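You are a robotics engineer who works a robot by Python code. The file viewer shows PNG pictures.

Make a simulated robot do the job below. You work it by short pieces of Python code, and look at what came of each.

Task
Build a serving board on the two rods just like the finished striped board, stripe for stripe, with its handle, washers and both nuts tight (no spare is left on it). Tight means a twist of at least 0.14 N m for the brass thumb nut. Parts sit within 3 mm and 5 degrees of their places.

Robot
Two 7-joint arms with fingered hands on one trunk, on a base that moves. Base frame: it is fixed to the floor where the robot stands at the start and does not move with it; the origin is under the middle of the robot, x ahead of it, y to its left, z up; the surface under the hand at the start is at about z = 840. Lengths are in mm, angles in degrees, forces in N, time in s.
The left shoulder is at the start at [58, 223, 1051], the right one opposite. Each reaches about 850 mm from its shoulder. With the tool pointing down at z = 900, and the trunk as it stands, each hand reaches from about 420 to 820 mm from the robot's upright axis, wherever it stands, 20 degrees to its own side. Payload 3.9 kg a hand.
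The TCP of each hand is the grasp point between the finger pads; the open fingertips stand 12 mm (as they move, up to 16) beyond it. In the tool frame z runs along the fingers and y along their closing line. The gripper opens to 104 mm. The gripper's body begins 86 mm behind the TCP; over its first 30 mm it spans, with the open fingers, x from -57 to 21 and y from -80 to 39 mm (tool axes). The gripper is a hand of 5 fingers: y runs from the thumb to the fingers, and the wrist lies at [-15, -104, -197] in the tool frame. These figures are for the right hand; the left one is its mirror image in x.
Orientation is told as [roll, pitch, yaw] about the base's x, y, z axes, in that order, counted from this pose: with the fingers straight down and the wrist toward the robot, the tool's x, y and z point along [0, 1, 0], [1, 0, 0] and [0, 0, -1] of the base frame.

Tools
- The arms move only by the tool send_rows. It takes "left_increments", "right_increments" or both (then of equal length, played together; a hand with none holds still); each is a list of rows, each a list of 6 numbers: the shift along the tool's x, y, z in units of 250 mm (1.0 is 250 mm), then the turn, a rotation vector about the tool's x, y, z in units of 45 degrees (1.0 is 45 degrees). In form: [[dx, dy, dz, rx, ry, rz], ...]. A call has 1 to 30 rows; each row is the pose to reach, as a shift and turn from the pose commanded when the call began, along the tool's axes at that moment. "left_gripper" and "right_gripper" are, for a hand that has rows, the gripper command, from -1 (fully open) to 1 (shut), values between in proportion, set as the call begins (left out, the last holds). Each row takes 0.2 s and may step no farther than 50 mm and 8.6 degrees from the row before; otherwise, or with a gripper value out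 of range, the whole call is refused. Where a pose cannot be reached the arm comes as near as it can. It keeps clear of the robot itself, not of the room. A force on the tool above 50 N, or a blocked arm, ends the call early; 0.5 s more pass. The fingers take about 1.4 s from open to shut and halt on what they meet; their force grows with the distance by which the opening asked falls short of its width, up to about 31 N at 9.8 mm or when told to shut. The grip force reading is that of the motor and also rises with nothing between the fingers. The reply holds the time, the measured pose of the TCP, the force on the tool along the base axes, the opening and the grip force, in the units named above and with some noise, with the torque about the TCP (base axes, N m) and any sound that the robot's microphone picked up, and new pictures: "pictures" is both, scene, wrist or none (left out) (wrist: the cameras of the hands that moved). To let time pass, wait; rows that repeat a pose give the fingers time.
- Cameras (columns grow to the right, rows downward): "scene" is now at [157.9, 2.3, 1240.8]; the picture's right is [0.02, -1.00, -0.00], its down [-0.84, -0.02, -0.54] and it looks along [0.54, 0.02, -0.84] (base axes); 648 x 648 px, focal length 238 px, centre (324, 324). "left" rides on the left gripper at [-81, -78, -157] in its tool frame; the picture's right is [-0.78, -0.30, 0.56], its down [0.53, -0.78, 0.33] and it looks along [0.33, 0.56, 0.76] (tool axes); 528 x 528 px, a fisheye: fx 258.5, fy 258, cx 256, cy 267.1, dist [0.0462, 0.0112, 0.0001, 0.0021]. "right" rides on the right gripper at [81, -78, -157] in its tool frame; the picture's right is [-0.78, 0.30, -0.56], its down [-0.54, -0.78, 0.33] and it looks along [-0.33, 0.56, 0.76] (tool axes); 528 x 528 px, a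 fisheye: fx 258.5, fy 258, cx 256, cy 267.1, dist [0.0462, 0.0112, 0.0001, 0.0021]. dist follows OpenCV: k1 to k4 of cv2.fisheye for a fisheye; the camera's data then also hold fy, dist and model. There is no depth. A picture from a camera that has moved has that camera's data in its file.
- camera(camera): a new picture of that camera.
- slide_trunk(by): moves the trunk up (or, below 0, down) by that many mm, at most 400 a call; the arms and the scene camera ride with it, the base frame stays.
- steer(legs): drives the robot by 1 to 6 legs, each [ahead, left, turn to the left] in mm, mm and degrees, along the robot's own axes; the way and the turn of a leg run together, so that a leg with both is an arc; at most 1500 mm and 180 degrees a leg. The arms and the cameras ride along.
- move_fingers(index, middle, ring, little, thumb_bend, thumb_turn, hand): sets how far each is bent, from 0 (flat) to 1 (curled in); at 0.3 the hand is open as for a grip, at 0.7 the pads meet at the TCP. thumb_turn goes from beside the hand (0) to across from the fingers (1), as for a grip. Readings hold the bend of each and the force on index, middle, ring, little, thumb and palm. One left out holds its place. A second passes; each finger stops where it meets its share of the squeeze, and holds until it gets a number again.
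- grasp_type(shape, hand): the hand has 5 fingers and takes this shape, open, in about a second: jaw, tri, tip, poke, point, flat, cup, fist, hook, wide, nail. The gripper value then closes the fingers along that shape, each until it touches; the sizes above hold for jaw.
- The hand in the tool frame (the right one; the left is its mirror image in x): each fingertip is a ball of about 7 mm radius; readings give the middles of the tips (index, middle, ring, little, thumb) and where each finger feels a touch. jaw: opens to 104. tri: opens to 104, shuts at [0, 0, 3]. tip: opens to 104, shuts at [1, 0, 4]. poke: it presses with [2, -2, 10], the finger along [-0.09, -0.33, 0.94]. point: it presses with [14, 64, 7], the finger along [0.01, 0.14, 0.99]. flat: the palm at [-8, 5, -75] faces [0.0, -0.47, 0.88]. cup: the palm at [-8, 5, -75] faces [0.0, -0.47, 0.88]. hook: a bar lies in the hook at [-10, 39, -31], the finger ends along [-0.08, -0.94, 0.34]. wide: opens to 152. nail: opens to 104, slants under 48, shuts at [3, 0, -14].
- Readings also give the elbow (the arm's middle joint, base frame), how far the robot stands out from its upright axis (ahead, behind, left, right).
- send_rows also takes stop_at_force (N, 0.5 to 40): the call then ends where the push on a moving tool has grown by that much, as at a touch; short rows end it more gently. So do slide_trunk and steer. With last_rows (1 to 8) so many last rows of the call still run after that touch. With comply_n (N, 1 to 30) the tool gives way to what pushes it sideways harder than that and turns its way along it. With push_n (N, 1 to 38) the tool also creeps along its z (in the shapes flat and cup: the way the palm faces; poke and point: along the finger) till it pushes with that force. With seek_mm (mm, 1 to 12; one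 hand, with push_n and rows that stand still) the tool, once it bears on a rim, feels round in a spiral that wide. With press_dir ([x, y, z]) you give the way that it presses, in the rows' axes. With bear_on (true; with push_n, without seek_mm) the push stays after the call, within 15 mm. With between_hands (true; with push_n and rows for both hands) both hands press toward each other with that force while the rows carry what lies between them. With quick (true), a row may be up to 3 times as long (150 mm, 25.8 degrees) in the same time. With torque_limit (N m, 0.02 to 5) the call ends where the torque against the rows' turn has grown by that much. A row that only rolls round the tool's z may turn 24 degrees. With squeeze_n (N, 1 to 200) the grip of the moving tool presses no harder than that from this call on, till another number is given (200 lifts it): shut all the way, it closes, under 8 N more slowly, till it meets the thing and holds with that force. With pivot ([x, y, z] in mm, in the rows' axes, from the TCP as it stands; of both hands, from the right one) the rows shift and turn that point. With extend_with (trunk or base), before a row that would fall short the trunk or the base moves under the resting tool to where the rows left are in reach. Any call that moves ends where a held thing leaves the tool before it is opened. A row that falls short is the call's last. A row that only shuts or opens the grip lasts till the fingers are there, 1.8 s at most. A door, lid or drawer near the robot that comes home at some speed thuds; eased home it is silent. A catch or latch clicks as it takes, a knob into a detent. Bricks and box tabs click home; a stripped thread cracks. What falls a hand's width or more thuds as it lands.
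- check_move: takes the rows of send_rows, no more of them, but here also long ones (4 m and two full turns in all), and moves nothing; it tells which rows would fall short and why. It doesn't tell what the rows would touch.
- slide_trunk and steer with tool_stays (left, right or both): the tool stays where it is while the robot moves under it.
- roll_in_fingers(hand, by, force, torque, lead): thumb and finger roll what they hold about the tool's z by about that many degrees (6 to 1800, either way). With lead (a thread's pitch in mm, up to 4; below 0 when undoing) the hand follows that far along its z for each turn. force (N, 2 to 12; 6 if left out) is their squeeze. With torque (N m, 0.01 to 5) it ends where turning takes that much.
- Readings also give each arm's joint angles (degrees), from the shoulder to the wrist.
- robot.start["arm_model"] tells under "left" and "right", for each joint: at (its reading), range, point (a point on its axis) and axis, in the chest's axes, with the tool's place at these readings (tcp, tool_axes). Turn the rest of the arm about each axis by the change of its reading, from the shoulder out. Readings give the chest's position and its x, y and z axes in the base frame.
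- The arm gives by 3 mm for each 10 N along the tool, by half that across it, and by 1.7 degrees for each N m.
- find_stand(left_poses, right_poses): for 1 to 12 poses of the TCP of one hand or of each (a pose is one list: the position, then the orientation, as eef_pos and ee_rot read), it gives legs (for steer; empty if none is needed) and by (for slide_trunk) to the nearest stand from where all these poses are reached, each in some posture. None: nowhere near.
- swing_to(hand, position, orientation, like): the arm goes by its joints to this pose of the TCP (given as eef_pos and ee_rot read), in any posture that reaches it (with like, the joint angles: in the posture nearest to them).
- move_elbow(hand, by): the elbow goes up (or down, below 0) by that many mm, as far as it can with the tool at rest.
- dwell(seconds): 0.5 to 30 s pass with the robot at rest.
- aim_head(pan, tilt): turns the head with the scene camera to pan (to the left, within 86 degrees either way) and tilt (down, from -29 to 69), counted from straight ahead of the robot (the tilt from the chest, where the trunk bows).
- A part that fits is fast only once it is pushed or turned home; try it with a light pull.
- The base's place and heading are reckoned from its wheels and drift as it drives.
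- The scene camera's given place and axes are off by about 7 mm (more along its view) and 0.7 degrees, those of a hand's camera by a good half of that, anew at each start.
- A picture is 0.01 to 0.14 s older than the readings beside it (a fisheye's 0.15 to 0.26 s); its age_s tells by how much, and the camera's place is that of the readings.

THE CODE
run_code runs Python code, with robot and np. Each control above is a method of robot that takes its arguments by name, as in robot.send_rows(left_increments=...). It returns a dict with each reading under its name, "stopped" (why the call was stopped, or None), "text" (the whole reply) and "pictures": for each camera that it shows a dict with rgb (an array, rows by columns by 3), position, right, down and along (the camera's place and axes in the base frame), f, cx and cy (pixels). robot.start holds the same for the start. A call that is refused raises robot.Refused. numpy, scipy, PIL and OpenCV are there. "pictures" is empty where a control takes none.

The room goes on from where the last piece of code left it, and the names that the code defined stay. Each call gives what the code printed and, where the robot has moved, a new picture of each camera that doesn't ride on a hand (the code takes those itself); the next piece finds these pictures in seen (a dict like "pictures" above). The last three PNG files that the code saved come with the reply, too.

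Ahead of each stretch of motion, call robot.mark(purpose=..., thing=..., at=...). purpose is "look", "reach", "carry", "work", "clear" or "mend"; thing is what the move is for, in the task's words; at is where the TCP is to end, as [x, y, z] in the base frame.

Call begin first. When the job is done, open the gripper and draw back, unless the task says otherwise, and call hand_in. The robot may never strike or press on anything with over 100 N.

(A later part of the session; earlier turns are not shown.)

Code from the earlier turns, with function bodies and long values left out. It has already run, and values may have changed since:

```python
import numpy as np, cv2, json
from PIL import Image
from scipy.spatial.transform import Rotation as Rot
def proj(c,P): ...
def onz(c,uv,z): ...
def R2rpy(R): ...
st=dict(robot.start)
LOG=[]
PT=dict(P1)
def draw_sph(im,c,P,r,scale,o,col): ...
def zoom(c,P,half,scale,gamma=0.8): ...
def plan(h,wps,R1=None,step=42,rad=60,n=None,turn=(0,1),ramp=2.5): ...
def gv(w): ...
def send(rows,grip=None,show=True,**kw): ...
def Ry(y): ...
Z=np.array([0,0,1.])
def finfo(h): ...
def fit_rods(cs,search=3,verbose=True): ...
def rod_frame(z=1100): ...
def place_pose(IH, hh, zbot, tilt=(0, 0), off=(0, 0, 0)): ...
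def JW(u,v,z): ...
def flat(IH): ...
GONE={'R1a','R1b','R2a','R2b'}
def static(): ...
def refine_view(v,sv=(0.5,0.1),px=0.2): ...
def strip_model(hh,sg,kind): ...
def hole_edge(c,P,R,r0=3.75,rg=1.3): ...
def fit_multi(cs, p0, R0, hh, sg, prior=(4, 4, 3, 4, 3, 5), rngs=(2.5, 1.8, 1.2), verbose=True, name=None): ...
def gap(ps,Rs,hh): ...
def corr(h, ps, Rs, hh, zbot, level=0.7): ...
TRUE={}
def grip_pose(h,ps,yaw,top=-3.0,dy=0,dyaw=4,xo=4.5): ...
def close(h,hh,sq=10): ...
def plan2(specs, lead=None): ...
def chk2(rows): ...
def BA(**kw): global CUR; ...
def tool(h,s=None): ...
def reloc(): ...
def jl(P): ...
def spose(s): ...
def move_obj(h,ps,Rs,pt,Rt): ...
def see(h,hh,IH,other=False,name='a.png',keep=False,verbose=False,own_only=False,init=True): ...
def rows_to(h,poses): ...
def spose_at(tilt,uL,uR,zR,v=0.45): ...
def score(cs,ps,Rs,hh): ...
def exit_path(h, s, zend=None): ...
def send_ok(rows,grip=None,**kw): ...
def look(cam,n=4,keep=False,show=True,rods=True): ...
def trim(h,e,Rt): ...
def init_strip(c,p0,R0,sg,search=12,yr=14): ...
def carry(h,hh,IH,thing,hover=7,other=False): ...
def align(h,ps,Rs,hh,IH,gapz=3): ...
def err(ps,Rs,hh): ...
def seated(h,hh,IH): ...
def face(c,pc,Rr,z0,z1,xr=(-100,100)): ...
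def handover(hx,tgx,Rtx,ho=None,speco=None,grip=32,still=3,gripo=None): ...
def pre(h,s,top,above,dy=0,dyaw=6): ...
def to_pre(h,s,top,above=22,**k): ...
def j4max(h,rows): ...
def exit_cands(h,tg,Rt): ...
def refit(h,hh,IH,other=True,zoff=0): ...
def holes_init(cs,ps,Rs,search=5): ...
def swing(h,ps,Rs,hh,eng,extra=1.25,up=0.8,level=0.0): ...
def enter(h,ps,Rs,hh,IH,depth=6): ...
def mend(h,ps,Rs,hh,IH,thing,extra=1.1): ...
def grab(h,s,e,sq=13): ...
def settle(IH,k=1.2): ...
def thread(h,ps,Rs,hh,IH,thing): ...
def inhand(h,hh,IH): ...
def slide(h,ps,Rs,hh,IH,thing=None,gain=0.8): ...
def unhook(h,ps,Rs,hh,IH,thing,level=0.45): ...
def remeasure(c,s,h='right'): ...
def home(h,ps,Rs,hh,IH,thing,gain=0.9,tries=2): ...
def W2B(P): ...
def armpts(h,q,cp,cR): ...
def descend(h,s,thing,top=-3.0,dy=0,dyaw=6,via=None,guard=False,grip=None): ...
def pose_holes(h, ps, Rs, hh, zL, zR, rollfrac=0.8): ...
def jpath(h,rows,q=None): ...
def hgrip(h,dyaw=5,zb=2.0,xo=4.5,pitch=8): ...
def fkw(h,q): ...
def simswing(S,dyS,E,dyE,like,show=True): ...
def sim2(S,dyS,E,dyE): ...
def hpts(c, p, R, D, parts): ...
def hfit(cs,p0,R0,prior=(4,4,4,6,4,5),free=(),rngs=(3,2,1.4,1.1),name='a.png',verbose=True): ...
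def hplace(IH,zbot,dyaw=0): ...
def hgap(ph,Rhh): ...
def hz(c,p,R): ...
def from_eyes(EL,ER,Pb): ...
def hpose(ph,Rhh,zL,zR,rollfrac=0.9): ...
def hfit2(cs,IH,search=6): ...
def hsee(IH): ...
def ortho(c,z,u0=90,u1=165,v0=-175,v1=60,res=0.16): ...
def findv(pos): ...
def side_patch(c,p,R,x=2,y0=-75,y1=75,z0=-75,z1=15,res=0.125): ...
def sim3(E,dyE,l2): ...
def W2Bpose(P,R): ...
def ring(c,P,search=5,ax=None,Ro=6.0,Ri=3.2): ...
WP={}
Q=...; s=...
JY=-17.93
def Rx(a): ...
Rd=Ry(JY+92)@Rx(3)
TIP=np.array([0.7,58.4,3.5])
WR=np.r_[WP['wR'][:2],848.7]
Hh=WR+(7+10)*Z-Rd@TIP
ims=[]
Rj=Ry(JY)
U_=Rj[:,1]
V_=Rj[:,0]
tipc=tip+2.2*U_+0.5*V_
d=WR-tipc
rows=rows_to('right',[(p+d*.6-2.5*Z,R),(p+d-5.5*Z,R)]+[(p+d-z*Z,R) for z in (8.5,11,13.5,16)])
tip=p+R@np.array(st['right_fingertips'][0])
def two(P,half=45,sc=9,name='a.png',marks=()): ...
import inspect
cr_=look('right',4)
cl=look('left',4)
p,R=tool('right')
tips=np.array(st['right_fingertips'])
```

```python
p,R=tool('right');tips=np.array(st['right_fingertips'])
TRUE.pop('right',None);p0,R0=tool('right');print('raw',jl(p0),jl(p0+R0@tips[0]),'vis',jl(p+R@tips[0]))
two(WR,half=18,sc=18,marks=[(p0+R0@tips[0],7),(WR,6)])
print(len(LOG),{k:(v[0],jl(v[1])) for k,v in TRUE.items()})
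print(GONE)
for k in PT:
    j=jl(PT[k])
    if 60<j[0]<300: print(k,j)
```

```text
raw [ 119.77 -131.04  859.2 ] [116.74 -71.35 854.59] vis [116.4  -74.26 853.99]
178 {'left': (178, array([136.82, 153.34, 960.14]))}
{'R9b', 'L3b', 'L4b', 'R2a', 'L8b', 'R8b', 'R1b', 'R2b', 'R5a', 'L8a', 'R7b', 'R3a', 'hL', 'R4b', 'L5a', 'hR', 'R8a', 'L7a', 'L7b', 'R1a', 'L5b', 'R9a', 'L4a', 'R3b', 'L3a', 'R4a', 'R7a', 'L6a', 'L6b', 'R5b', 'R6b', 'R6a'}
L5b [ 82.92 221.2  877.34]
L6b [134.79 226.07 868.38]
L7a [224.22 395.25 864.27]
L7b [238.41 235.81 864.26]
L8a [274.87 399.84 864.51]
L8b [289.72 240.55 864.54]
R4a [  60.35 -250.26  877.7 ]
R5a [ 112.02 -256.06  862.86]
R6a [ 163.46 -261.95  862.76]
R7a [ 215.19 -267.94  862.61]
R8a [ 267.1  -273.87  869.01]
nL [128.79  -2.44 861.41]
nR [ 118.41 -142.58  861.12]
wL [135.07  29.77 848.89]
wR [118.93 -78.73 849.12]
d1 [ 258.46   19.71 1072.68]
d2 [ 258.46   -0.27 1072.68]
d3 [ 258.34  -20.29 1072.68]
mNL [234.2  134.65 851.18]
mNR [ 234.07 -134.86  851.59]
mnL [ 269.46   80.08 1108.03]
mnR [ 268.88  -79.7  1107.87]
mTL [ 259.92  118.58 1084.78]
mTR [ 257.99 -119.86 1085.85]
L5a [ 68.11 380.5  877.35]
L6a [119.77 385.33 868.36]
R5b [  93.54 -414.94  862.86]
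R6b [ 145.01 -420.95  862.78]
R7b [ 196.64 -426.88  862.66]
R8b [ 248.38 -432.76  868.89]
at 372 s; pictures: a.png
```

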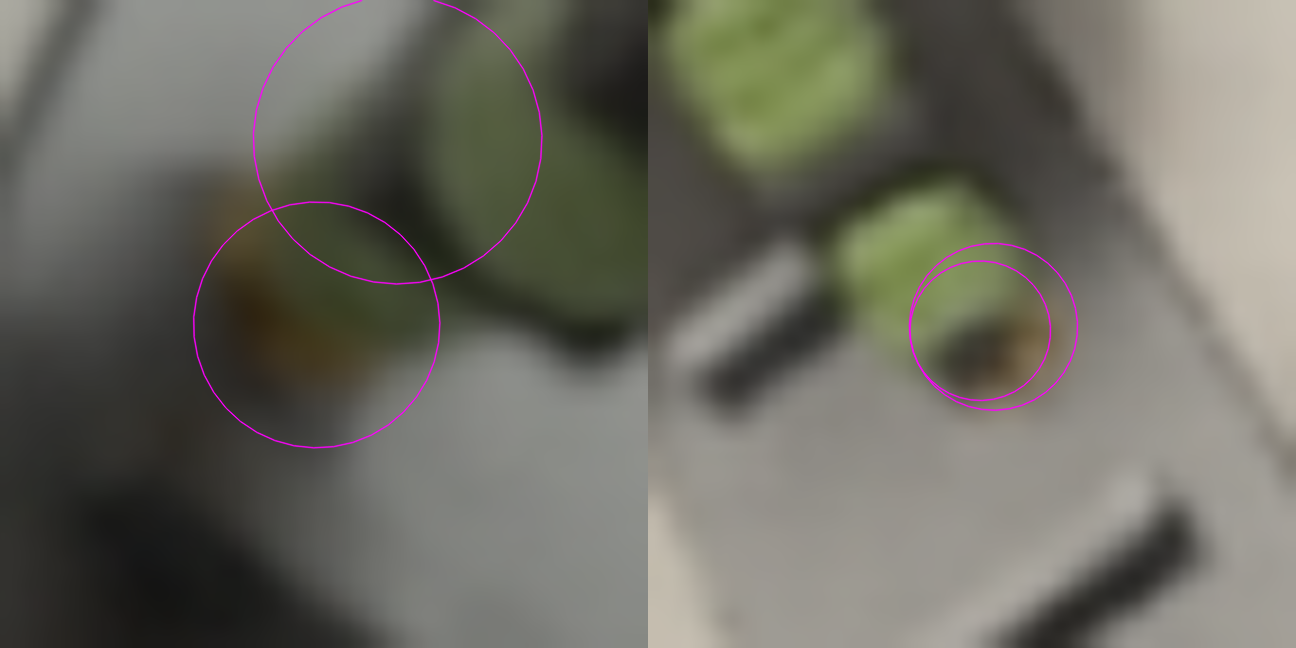

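```python
GONE.add('wR')
p,R=tool('right')
d0=-1.5*U_-2.5*V_
poses=[(p+d0,R)]*4+[(p+d0-U_*s,R) for s in (1.5,4,7,10,13,16,18.5,20.5,22,23.5,25,26)]+[(p+d0-U_*26,R)]*2
robot.mark(purpose='work',thing='right washer',at=poses[-1][0].round(0).tolist())
r=send({'right':rows_to('right',poses)},push_n=2)
finfo('right')
cr_=look('right',4);cl=look('left',4)
p,R=tool('right');print(jl(p))
two(JW(100,-79,845),half=30,sc=10)
```

```text
t 376.0 stopped: None chest [95.5, 169.4, 1202.7]
  right [553.3, -94.9, 855.0] [-0.1, 2.5, 73.9] F [0.0, -0.2, 0.5] T [0.0, 0.0, -0.01] w 92.8 g 0.0 q [73.5, 40.7, -88.2, 81.8, 106.9, -56.7, -57.6]
  >> ["right joints allow a turn about the tool's z of: [200.0, -120.0]"]
  bend [0.31, 0.93, 0.95, 0.96, 0.33, 0.97] ff [0.0, 0.0, 0.0, 0.0, 0.0, 0.1] 
  tips [[-0.2, 57.5, 1.8], [-8.0, -3.9, -47.4], [-25.3, -6.6, -55.5], [-35.6, -8.0, -62.3], [0.2, -58.9, 1.5]] 
  touch None nail
   right 3 rms 0.16 rod 0 [-0.86  0.95 -1.8  -0.15 -0.02  0.03]
   left 7 rms 0.17 rod 0 [-1.17  1.25  0.32  0.01 -0.01 -0.03]
[  92.09 -137.17  855.54]
at 376 s; pictures: scene, a.png
```

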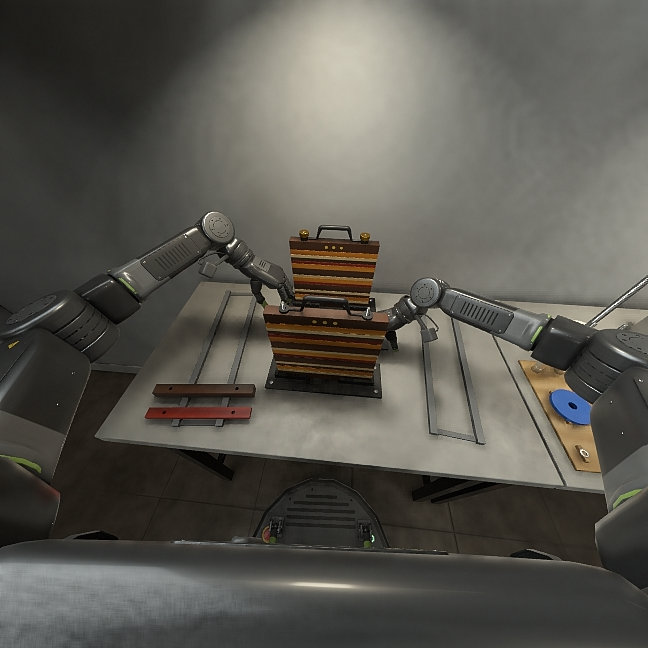

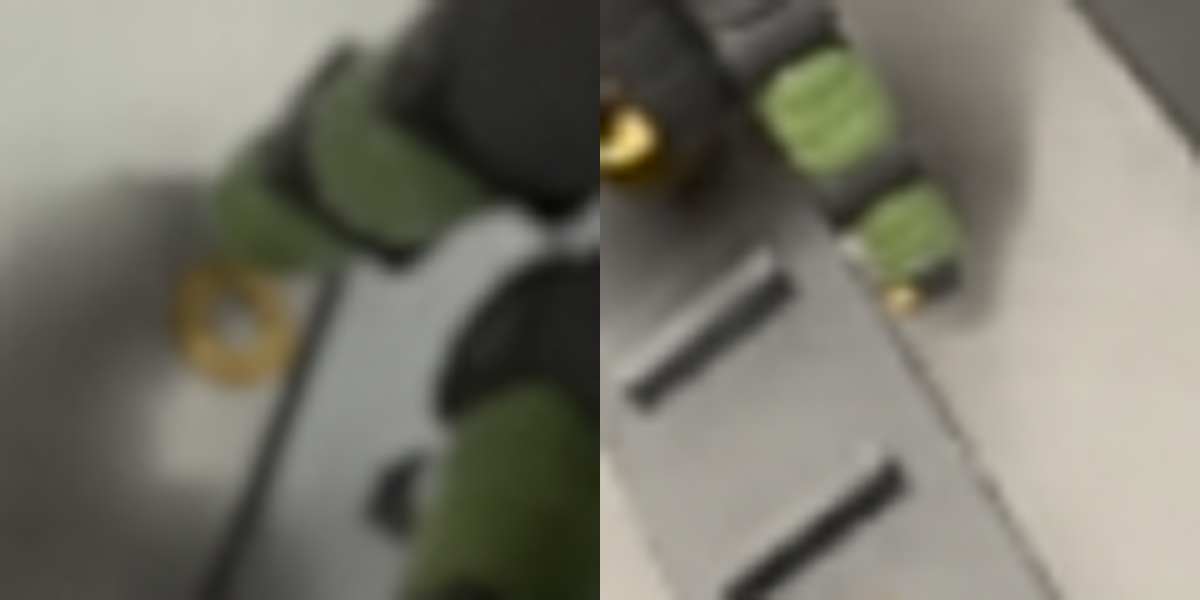

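```python
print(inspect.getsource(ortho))
G=onz(cr_,proj(cr_,JW(96,-85,843.7)),843.7)
Q,s=ring(cr_,JW(95,-86,843.7),search=8);print(jl(Q),s)
res=0.1
def orth(c,z,u0,u1,v0,v1,res=0.1):
    us=np.arange(u1,u0,-res);vs=np.arange(v1,v0,-res)
    UU,VV=np.meshgrid(us,vs,indexing='ij')
    O=JW(0,0,z);P=O+UU[...,None]*U_+VV[...,None]*V_
    uv=proj(c,P.reshape(-1,3)).reshape(*UU.shape,2).astype(np.float32)
    im=cv2.remap(c['rgb'].astype(np.float32),uv[...,0],uv[...,1],cv2.INTER_CUBIC)
    im=np.ascontiguousarray((np.clip(im/255,0,1)**0.8*255).astype(np.uint8))
    for u in range(int(np.ceil(u0/10)*10),int(u1),10):
        y=int((u1-u)/res);cv2.line(im,(0,y),(8,y),(255,0,255),1);cv2.putText(im,str(u),(10,y+4),0,0.4,(255,0,255),1)
    for v in range(int(np.ceil(v0/10)*10),int(v1),10):
        x=int((v1-v)/res);cv2.line(im,(x,0),(x,8),(255,0,255),1);cv2.putText(im,str(v),(x-12,20),0,0.4,(255,0,255),1)
    return im
Image.fromarray(np.hstack([orth(cr_,843.7,70,125,-115,-60),orth(cl,843.7,70,125,-115,-60)])).save('a.png')
print(jl(cr_['position']),jl(cl['position']))
```

```text
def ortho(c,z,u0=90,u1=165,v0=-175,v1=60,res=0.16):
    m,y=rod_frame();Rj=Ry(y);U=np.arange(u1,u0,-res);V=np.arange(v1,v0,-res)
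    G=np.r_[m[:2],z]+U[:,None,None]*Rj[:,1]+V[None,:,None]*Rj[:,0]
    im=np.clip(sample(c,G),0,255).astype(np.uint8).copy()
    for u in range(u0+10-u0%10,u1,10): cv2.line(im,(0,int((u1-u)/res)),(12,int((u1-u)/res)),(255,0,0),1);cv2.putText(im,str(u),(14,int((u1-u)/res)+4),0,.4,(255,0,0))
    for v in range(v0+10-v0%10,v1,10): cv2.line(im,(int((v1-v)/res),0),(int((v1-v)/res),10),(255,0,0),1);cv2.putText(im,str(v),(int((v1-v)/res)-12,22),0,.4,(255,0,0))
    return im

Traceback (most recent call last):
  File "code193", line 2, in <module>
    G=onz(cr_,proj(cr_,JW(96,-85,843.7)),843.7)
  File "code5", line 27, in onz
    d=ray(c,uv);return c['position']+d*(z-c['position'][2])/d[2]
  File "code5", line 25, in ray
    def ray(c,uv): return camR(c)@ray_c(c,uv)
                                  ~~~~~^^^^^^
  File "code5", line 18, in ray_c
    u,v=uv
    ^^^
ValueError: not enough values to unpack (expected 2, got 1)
at 376 s; pictures: none, as the robot has not moved
```

```python
Q,s=ring(cr_,JW(95,-86,843.7),search=8);print(Q,s)
if Q is not None: print(jl(Q))
Image.fromarray(np.hstack([ortho(cr_,843.7,70,125,-115,-60,0.1),ortho(cl,843.7,70,125,-115,-60,0.1)])).save('a.png')
print(jl(cr_['position']),jl(cl['position']))
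```

```text
[569.47 -49.   843.7 ] 0.8734742403030396
[ 95.2  -84.77 843.7 ]
[  16.34 -209.78 1016.92] [  62.7   225.63 1109.38]
at 376 s; pictures: a.png
```

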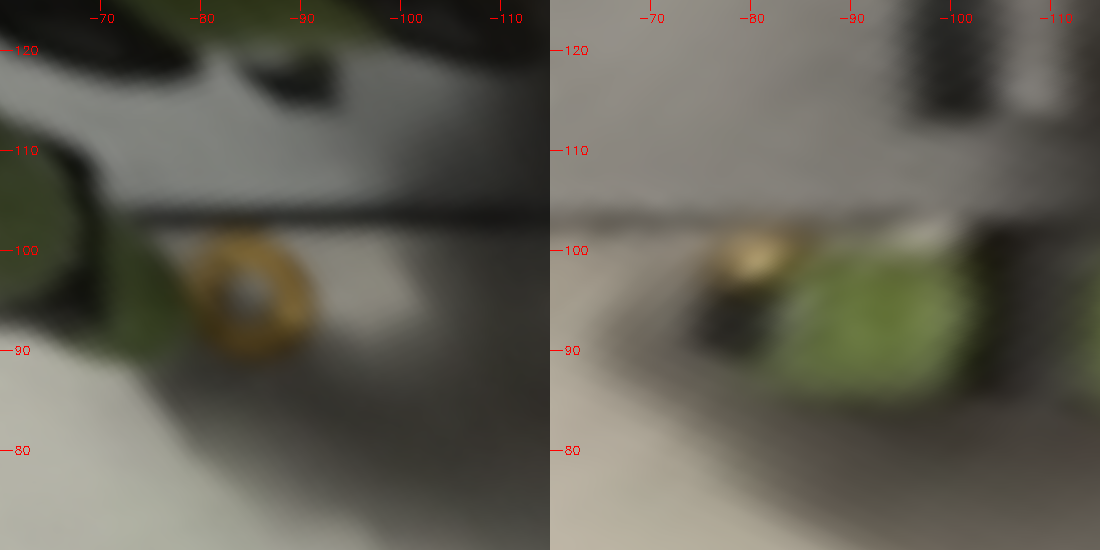

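```python
p,R=cr_['tool'];tips=np.array(st['right_fingertips'])
print(jl(p+R@tips[0]))
im,o=zoom(cr_,Q,20,20)
draw_sph(im,cr_,p+R@tips[0],7,20,o,(255,0,255))
for a in np.linspace(0,2*np.pi,40):
    for z in (842.1,843.7):
        uv=proj(cr_,np.r_[Q[:2],z]+6*np.array([np.cos(a),np.sin(a),0])).ravel();x,y=((uv-o+0.5)*20).astype(int);cv2.circle(im,(int(x),int(y)),1,(0,255,255),-1)
Image.fromarray(im).save('a.png')
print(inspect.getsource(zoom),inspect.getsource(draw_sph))
```

```text
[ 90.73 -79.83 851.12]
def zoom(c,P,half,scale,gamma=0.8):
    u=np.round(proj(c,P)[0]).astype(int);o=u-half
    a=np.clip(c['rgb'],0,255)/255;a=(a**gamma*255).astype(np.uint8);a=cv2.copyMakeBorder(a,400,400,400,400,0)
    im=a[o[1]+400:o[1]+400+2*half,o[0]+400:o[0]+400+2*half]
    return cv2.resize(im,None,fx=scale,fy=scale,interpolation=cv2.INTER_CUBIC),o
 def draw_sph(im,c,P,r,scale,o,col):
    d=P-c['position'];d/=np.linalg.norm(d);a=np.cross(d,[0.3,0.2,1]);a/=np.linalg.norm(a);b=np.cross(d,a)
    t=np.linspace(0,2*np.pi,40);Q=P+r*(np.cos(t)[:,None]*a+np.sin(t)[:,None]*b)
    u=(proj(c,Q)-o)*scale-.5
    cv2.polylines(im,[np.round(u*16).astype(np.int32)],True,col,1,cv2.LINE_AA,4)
at 376 s; pictures: a.png
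```

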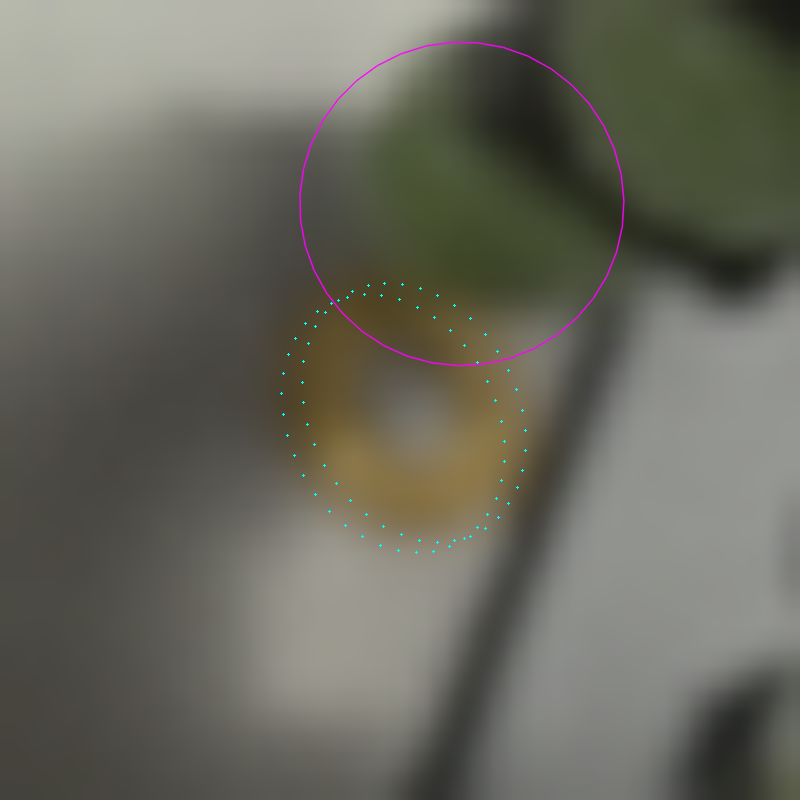

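```python
TRUE.pop('right',None);p,R=tool('right')
p1=p+1.5*U_-6.5*V_+2.0*Z
robot.mark(purpose='work',thing='right washer',at=(p1-8*U_-2*Z).round(0).tolist())
r=send({'right':rows_to('right',[(p+2.5*Z,R),(p1+0.5*Z,R),(p1,R)])})
p,R=tool('right')
poses=[(p,R)]*4+[(p-U_*s,R) for s in (1,3,5,7,8)]+[(p-U_*8,R)]*2
r=send({'right':rows_to('right',poses)},push_n=2)
finfo('right')
cr_=look('right',4);cl=look('left',4)
p,R=tool('right');print(jl(p))
Q,s=ring(cr_,JW(89,-85,843.7),search=8);print(None if Q is None else jl(Q),s)
Image.fromarray(np.hstack([ortho(cr_,843.7,70,125,-115,-60,0.1),ortho(cl,843.7,70,125,-115,-60,0.1)])).save('a.png')
```

```text
t 377.3 stopped: None chest [95.4, 169.1, 1202.7]
  right [551.9, -100.8, 856.4] [-0.1, 2.5, 73.9] F [-0.5, -0.2, 0.3] T [0.0, 0.03, 0.02] w 92.8 g 0.0 q [73.4, 41.5, -87.8, 81.9, 107.2, -57.2, -58.3]
  >> ["right joints allow a turn about the tool's z of: [200.0, -120.0]"]
t 380.0 stopped: None chest [94.9, 169.4, 1203.3]
  right [542.9, -98.8, 850.8] [0.0, 2.6, 74.0] F [0.1, -0.1, 2.1] T [0.11, 0.03, -0.02] w 95.1 g 0.1 q [72.5, 42.3, -87.9, 83.4, 106.5, -56.2, -57.8]
  >> ["right joints allow a turn about the tool's z of: [200.0, -130.0]"]
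  bend [0.32, 0.93, 0.95, 0.96, 0.3, 0.97] ff [1.9, 0.0, 0.1, 0.0, 0.1, 0.0] 
  tips [[1.0, 58.2, 1.7], [-8.0, -3.9, -47.4], [-25.3, -6.6, -55.5], [-35.6, -8.0, -62.3], [0.2, -60.0, 1.9]] 
  touch [[1.4, 58.6, 6.9], None, None, None, None] nail
   right 4 rms 0.10 rod 0 [ 0.59  2.42 -1.65  0.01  0.11  0.1 ]
   left 8 rms 0.23 rod 0 [-1.14  1.23  0.21  0.01 -0.01 -0.03]
[  85.38 -143.99  851.87]
[ 89.21 -83.82 843.7 ] 0.6019996404647827
at 380 s; pictures: scene, a.png
```

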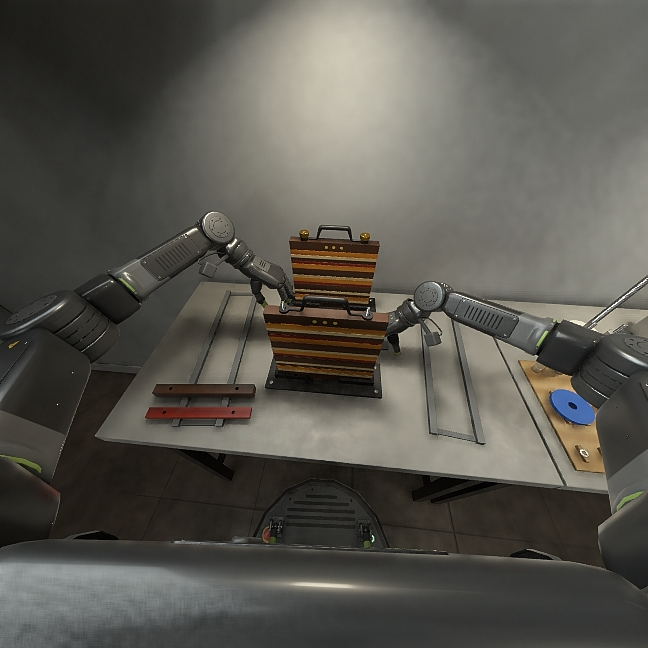

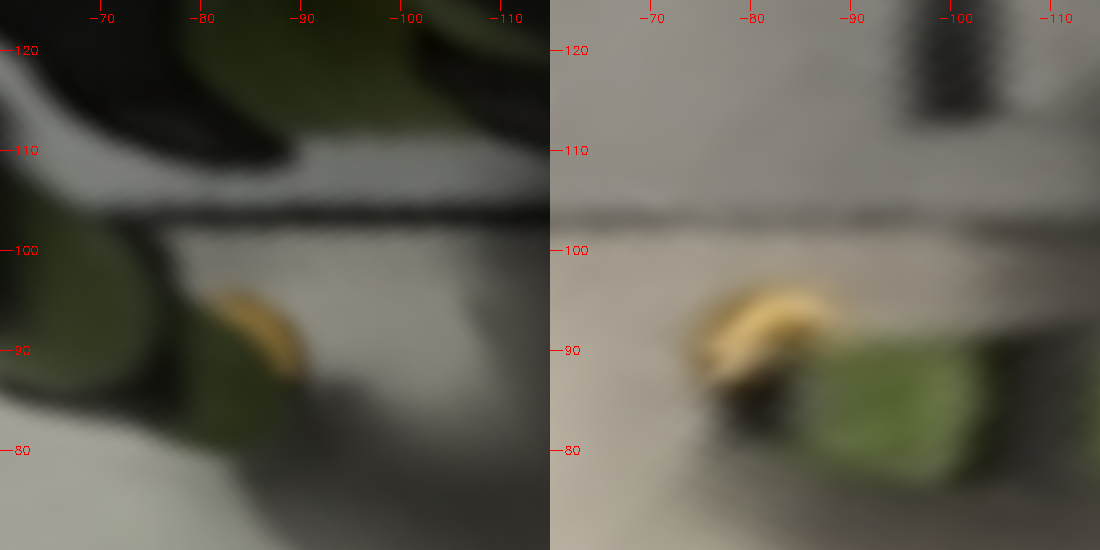

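```python
TRUE.pop('right',None);p,R=tool('right')
WR=JW(89.5,-82.5,843.7)
Rg=Ry(JY+92)
tg=WR-Rg@[2.5,0,0];tg[2]=846
robot.mark(purpose='reach',thing='right washer',at=tg.round(0).tolist())
rows=rows_to('right',[(p+3*Z,R),(p+9*Z,R)])
r=send({'right':rows})
p,R=tool('right')
rows=plan('right',[np.r_[p[:2],0]*0.7+np.r_[tg[:2],0]*0.3+Z*864,np.r_[tg[:2],860],tg],Rg,step=14,rad=15)
r=send_ok({'right':rows+[rows[-1]]*3},{'right':gv(22)})
finfo('right')
cr_=look('right',4);cl=look('left',4)
p,R=tool('right');print(jl(p),R2rpy(R))
Qr,s=ring(cr_,WR,search=6);print(None if Qr is None else jl(Qr),s)
Ql,s=ring(cl,WR,search=6);print(None if Ql is None else jl(Ql),s)
two(WR,half=36,sc=9)
```

```text
t 381.4 stopped: None chest [95.0, 169.2, 1203.3]
  right [544.6, -99.2, 860.4] [0.0, 2.8, 73.9] F [-0.3, -0.1, -0.4] T [0.05, -0.03, 0.0] w 97.9 g 0.1 q [73.3, 42.5, -87.6, 84.1, 106.4, -57.0, -56.9]
  >> ["right joints allow a turn about the tool's z of: [200.0, -130.0]"]
t 383.7 stopped: None chest [95.3, 169.5, 1203.3]
  right [566.9, -43.9, 843.5] [0.1, 0.1, 74.4] F [-1.0, 0.2, -0.2] T [-0.02, -0.05, 0.0] w 22.5 g 0.0 q [70.8, 34.6, -86.4, 79.6, 104.9, -54.3, -55.3]
  >> ["right joints allow a turn about the tool's z of: [210.0, -120.0]"]
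  bend [0.72, 0.93, 0.95, 0.96, 0.5, 1.0] ff [0.0, 0.0, 0.0, 0.0, 0.0, 0.0] 
  tips [[3.1, 18.0, -13.7], [-8.0, -3.9, -47.4], [-25.3, -6.6, -55.5], [-35.6, -8.0, -62.3], [1.8, -18.9, -15.2]] 
  touch None nail
   right 4 rms 0.20 rod 0 [-0.05  1.35 -0.55 -0.09  0.   -0.11]
   left 7 rms 0.17 rod 0 [-1.14  1.28  0.19  0.02 -0.01 -0.04]
[ 90.74 -83.56 843.42] [ 0.01  0.2  74.28]
None 0
None 0
at 384 s; pictures: scene, a.png
```

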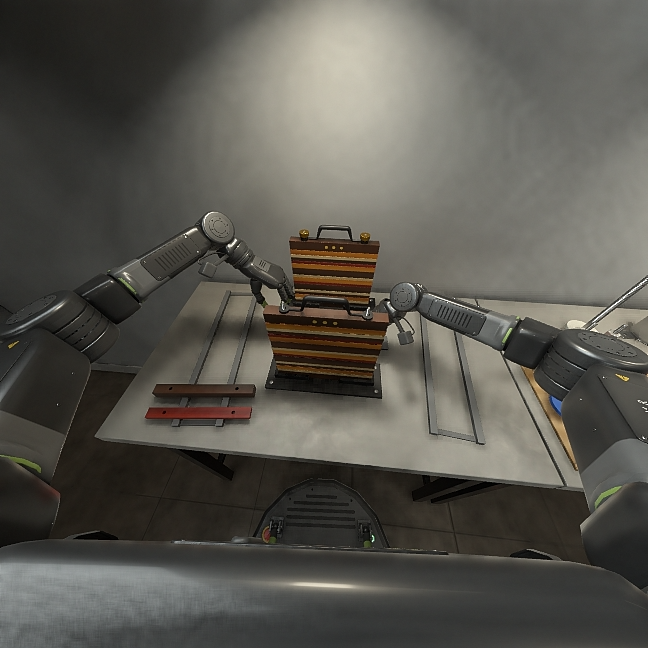

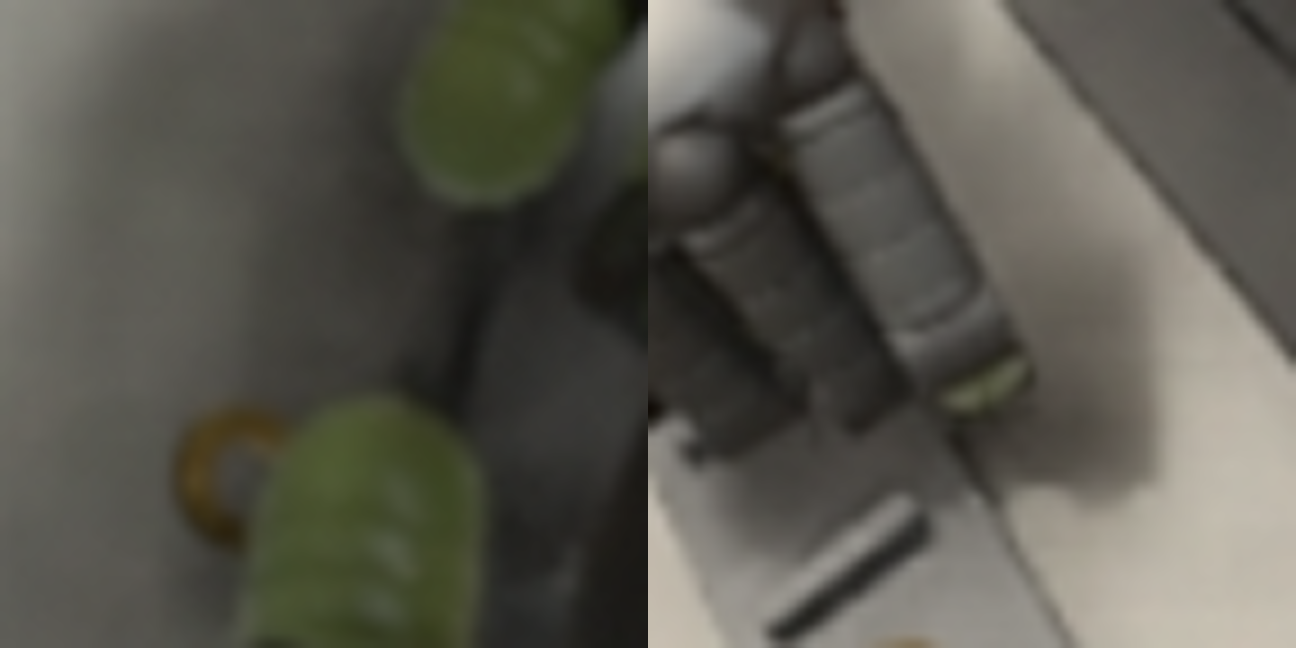

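```python
p,R=cr_['tool']
im=ortho(cr_,843.2,70,115,-105,-55,0.07)
Image.fromarray(im).save('a.png')
tips=np.array(st['right_fingertips']);print(jl(p+R@tips[0]),jl(p+R@tips[4]))
im,o=zoom(cr_,p+R@[2,0,-10],36,10)
draw_sph(im,cr_,p+R@tips[0],7,10,o,(255,0,255));draw_sph(im,cr_,p+R@tips[4],7,10,o,(255,0,255))
Image.fromarray(im).save('b.png')
```

```text
[ 86.95 -65.65 857.06] [  89.67 -102.47  858.69]
at 384 s; pictures: a.png, b.png
```

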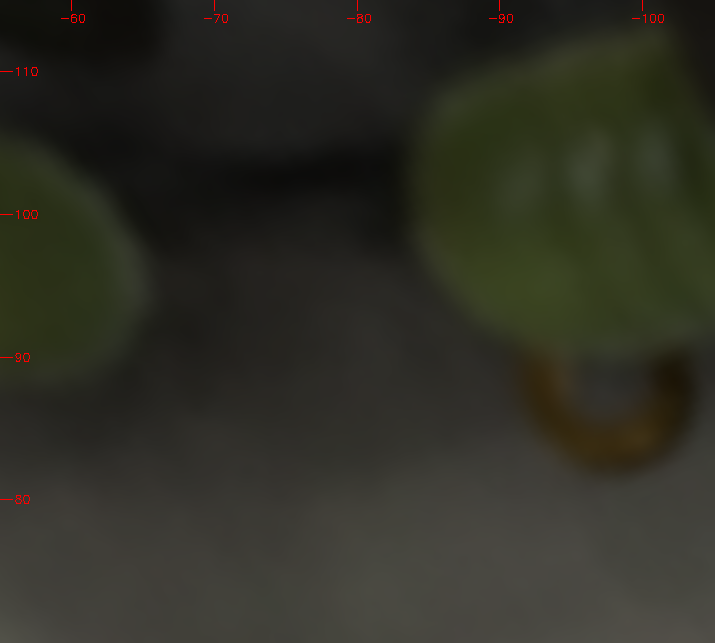

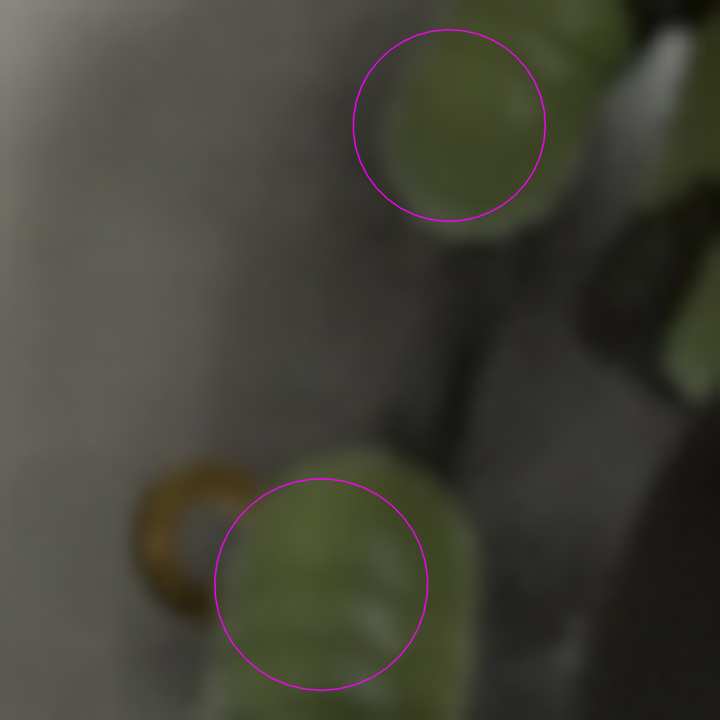

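```python
p,R=tool('right')
WR=JW(87.7,-97.6,843.7)
tg=p-2.1*U_-14.4*V_;tg[2]=841.0
robot.mark(purpose='reach',thing='right washer',at=tg.round(0).tolist())
mid=tg.copy();mid[2]=842.5
rows=rows_to('right',[(p*0.7+mid*0.3,Rg),(p*0.2+mid*0.8,Rg),(tg,Rg)]+[(tg,Rg)]*3)
r=send({'right':rows})
finfo('right')
cr_=look('right',4)
p,R=tool('right');print(jl(p),R2rpy(R),jl(cr_['position']))
Qr,s=ring(cr_,WR,search=6);print(None if Qr is None else jl(Qr),s)
Image.fromarray(ortho(cr_,843.2,70,115,-122,-70,0.07)).save('a.png')
```

```text
t 385.0 stopped: None chest [94.7, 169.2, 1201.9]
  right [560.9, -56.1, 842.0] [0.2, -0.3, 74.4] F [0.5, 0.1, 0.6] T [0.01, 0.0, -0.03] w 22.5 g 0.1 q [70.9, 36.9, -87.0, 80.5, 106.8, -53.9, -57.4]
  >> ["right joints allow a turn about the tool's z of: [210.0, -120.0]"]
  bend [0.72, 0.93, 0.95, 0.96, 0.5, 1.0] ff [0.0, 0.0, 0.0, 0.0, 0.0, 0.0] 
  tips [[3.1, 18.0, -13.7], [-8.0, -3.9, -47.4], [-25.3, -6.6, -55.5], [-35.5, -8.3, -61.1], [1.8, -18.9, -15.2]] 
  touch None nail
   right 3 rms 0.17 rod 0 [-0.85  2.47 -1.39 -0.03  0.01 -0.17]
[ 88.47 -98.43 841.8 ] [ 0.09 -0.23 74.34] [  14.51 -179.86  999.76]
[ 88.21 -97.96 843.7 ] 0.9139037728309631
at 385 s; pictures: scene, a.png
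```

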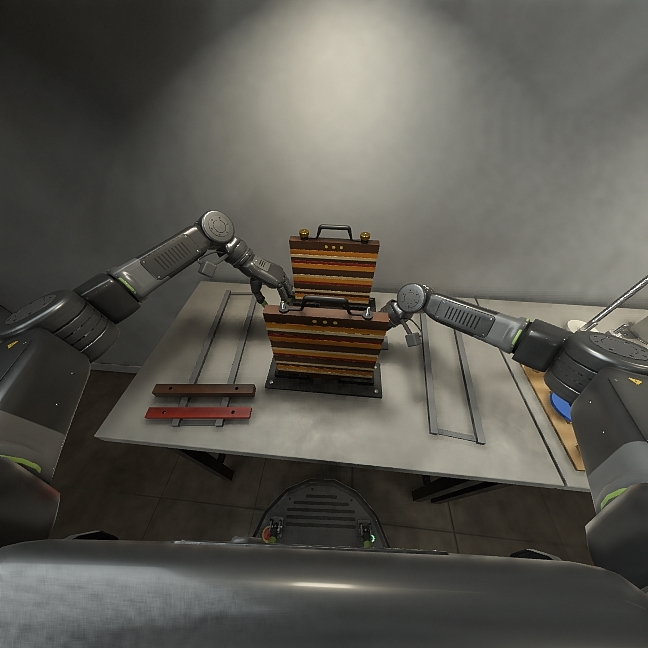

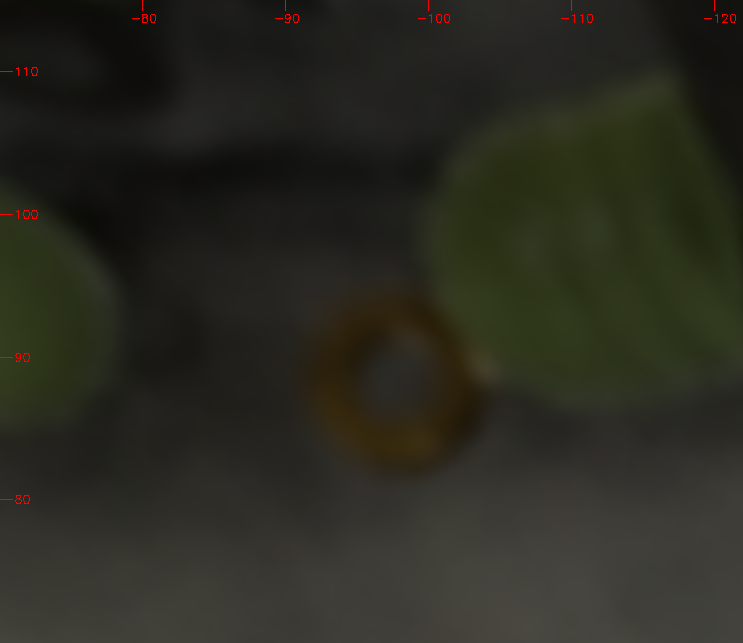

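```python
p,R=tool('right')
robot.mark(purpose='reach',thing='right washer',at=(p-6*Z).round(0).tolist())
r=send({'right':[[0]*6]*6},push_n=3)
finfo('right')
cr_=look('right',4)
p,R=tool('right');print(jl(p),R2rpy(R),jl(cr_['position']))
Qr,s=ring(cr_,WR,search=6);print(None if Qr is None else jl(Qr),s)
Image.fromarray(ortho(cr_,843.2,70,115,-122,-70,0.07)).save('a.png')
```

```text
t 386.6 stopped: None chest [94.7, 169.3, 1201.9]
  right [560.9, -57.3, 834.2] [0.2, -0.3, 74.4] F [-0.8, 0.1, -0.1] T [0.01, 0.0, -0.04] w 22.5 g 0.1 q [70.1, 36.6, -87.0, 79.7, 106.6, -53.5, -58.2]
  >> ["right joints allow a turn about the tool's z of: [210.0, -120.0]"]
  bend [0.72, 0.93, 0.95, 0.96, 0.5, 1.0] ff [0.1, 0.0, 0.1, 0.0, 0.1, 0.1] 
  tips [[3.1, 18.0, -13.7], [-8.0, -3.9, -47.4], [-25.3, -6.6, -55.5], [-35.5, -8.3, -61.1], [1.8, -18.9, -15.2]] 
  touch None nail
   right 3 rms 0.14 rod 0 [ 0.04  1.44 -1.92 -0.04  0.   -0.14]
[ 88.75 -98.84 835.21] [ 0.11 -0.23 74.32] [  14.82 -180.25  993.2 ]
[ 88.   -98.03 843.7 ] 0.9450504779815674
at 387 s; pictures: scene, a.png
```

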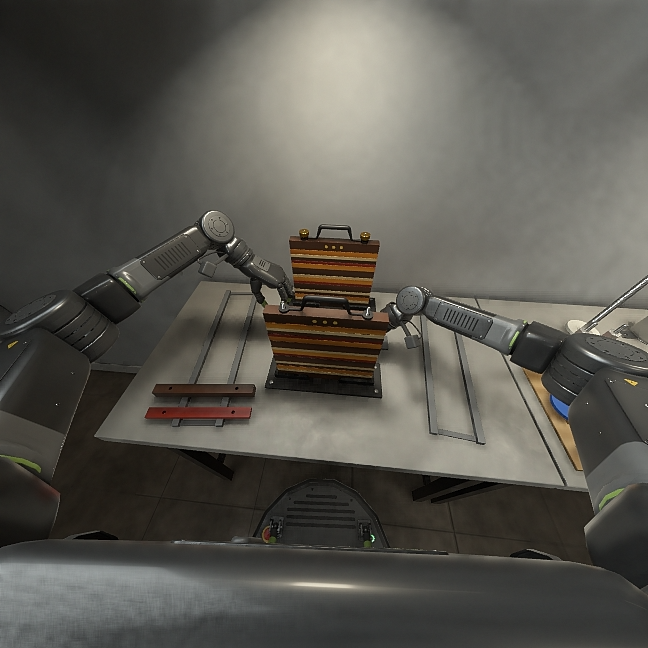

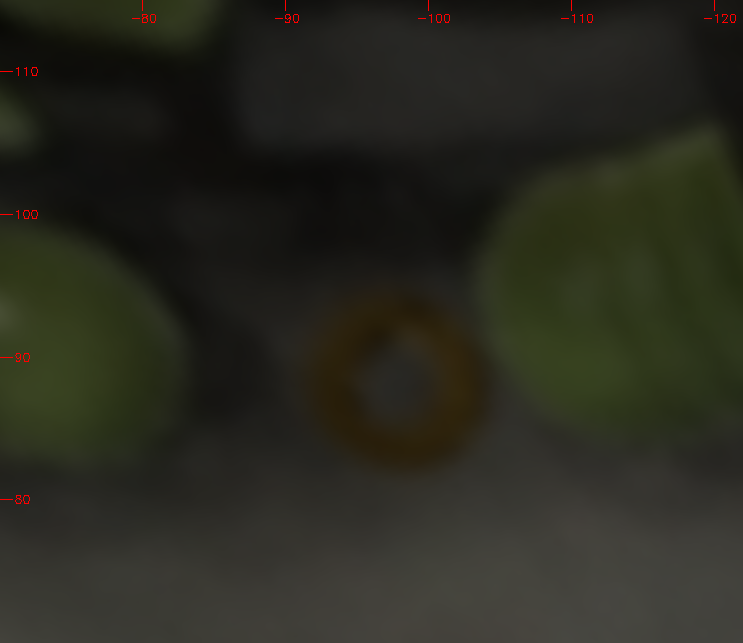

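```python
r=send({'right':[[0]*6]*6},push_n=3)
finfo('right')
if st['right_wrist_force'][2]>1.5:
    r=send({'right':[[0]*6]*3},{'right':1},push_n=3,squeeze_n=5)
    finfo('right')
cr_=look('right',4)
p,R=tool('right');print(jl(p),R2rpy(R),jl(cr_['position']))
Image.fromarray(ortho(cr_,843.2,70,115,-122,-70,0.07)).save('a.png')
```

```text
t 388.0 stopped: None chest [94.3, 169.4, 1201.9]
  right [561.2, -57.6, 832.5] [0.2, -0.3, 74.4] F [-0.5, -0.7, 3.2] T [0.05, 0.04, -0.01] w 22.2 g 0.0 q [69.8, 36.4, -86.9, 79.4, 106.6, -53.5, -58.4]
  >> ["right joints allow a turn about the tool's z of: [210.0, -120.0]"]
  bend [0.72, 0.93, 0.95, 0.96, 0.5, 1.0] ff [2.2, 0.0, 0.0, 0.0, 0.9, 0.0] 
  tips [[3.1, 18.0, -13.7], [-8.0, -3.9, -47.4], [-25.3, -6.6, -55.5], [-35.5, -8.3, -61.1], [1.8, -18.9, -15.2]] 
  touch [[6.0, 13.8, -6.9], None, None, None, [1.0, -18.6, -7.2]] nail
t 389.2 stopped: None chest [94.3, 169.7, 1201.9]
  right [561.8, -56.2, 833.1] [0.0, -0.4, 74.4] F [0.4, -0.1, 1.4] T [0.02, 0.04, 0.01] w 6.3 g 4.4 q [69.8, 36.4, -86.8, 79.4, 106.6, -53.5, -58.5]
  >> ["right joints allow a turn about the tool's z of: [210.0, -120.0]"]
  bend [0.75, 0.93, 0.95, 0.96, 0.5, 1.0] ff [4.0, 0.0, 0.0, 0.0, 2.7, 0.1] 
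  tips [[4.5, 9.4, -13.4], [-9.2, -3.8, -48.1], [-25.3, -6.6, -55.5], [-37.5, -8.1, -61.9], [1.5, -12.8, -14.2]] 
  touch [[4.3, 7.9, -7.3], None, None, None, [0.6, -7.6, -6.6]] nail
   right 2 rms 0.09 rod 0 [-0.91  1.99 -1.5   0.   -0.05 -0.04]
[ 88.73 -97.96 832.98] [ 0.02 -0.36 74.29] [  14.51 -179.7   990.66]
at 389 s; pictures: scene, a.png
```

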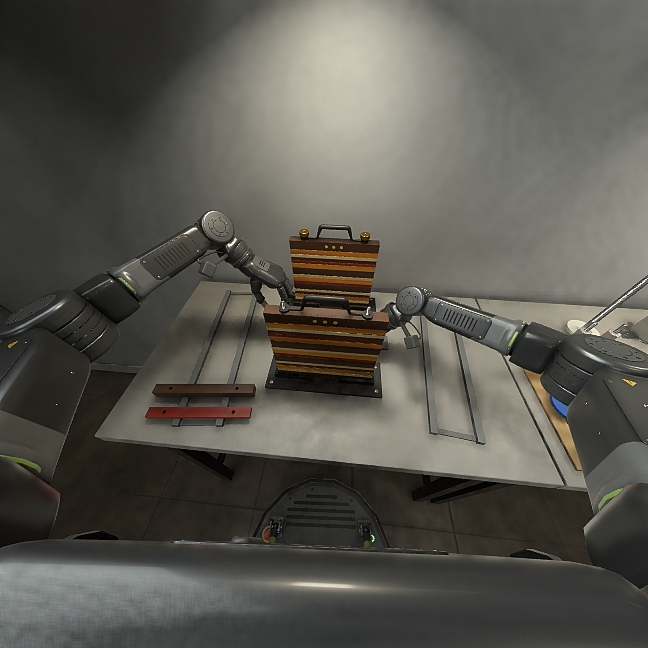

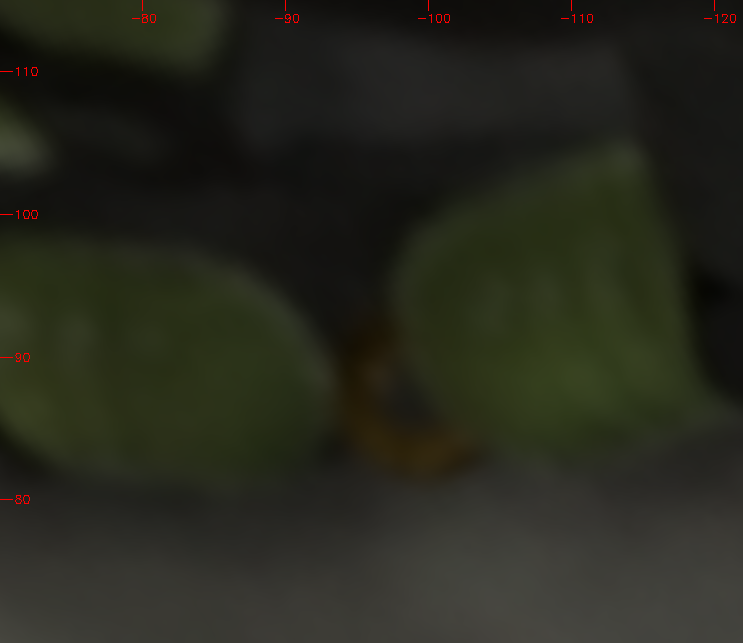

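```python
cpick=cr_;ppick,Rpick=cr_['tool']
p,R=tool('right')
robot.mark(purpose='carry',thing='right washer',at=(p+40*Z).round(0).tolist())
r=send({'right':rows_to('right',[(p+s*Z,R) for s in (4,12,20,28,36,40,40,40)])})
finfo('right')
cr_=look('right',4);cl=look('left',4)
p,R=tool('right');print(jl(p),R2rpy(R))
two(p+R@[2,0,-9],half=24,sc=13)
```

```text
t 390.9 stopped: None chest [94.8, 169.3, 1201.9]
  right [560.9, -57.5, 871.4] [0.1, -0.3, 74.4] F [-0.2, 0.4, 0.6] T [0.02, 0.0, -0.02] w 4.9 g 2.5 q [73.0, 38.1, -85.5, 83.1, 106.4, -56.4, -54.6]
  >> ["right joints allow a turn about the tool's z of: [200.0, -130.0]"]
  bend [0.75, 0.98, 0.99, 1.0, 0.5, 1.0] ff [2.8, 0.0, 0.0, 0.0, 2.8, 0.0] 
  tips [[4.5, 9.4, -13.4], [-8.4, -3.7, -54.4], [-25.6, -5.9, -62.5], [-37.2, -6.9, -66.7], [2.8, -13.1, -14.4]] 
  touch [[2.0, 4.0, -7.2], None, None, None, [1.9, -7.5, -6.7]] nail
   right 4 rms 0.16 rod 0 [-1.35  1.83 -0.44 -0.02 -0.03 -0.16]
   left 7 rms 0.13 rod 0 [-2.03  0.85  0.25  0.   -0.03 -0.05]
[ 88.32 -98.91 870.35] [ 0.02 -0.21 74.36]
at 391 s; pictures: scene, a.png
```

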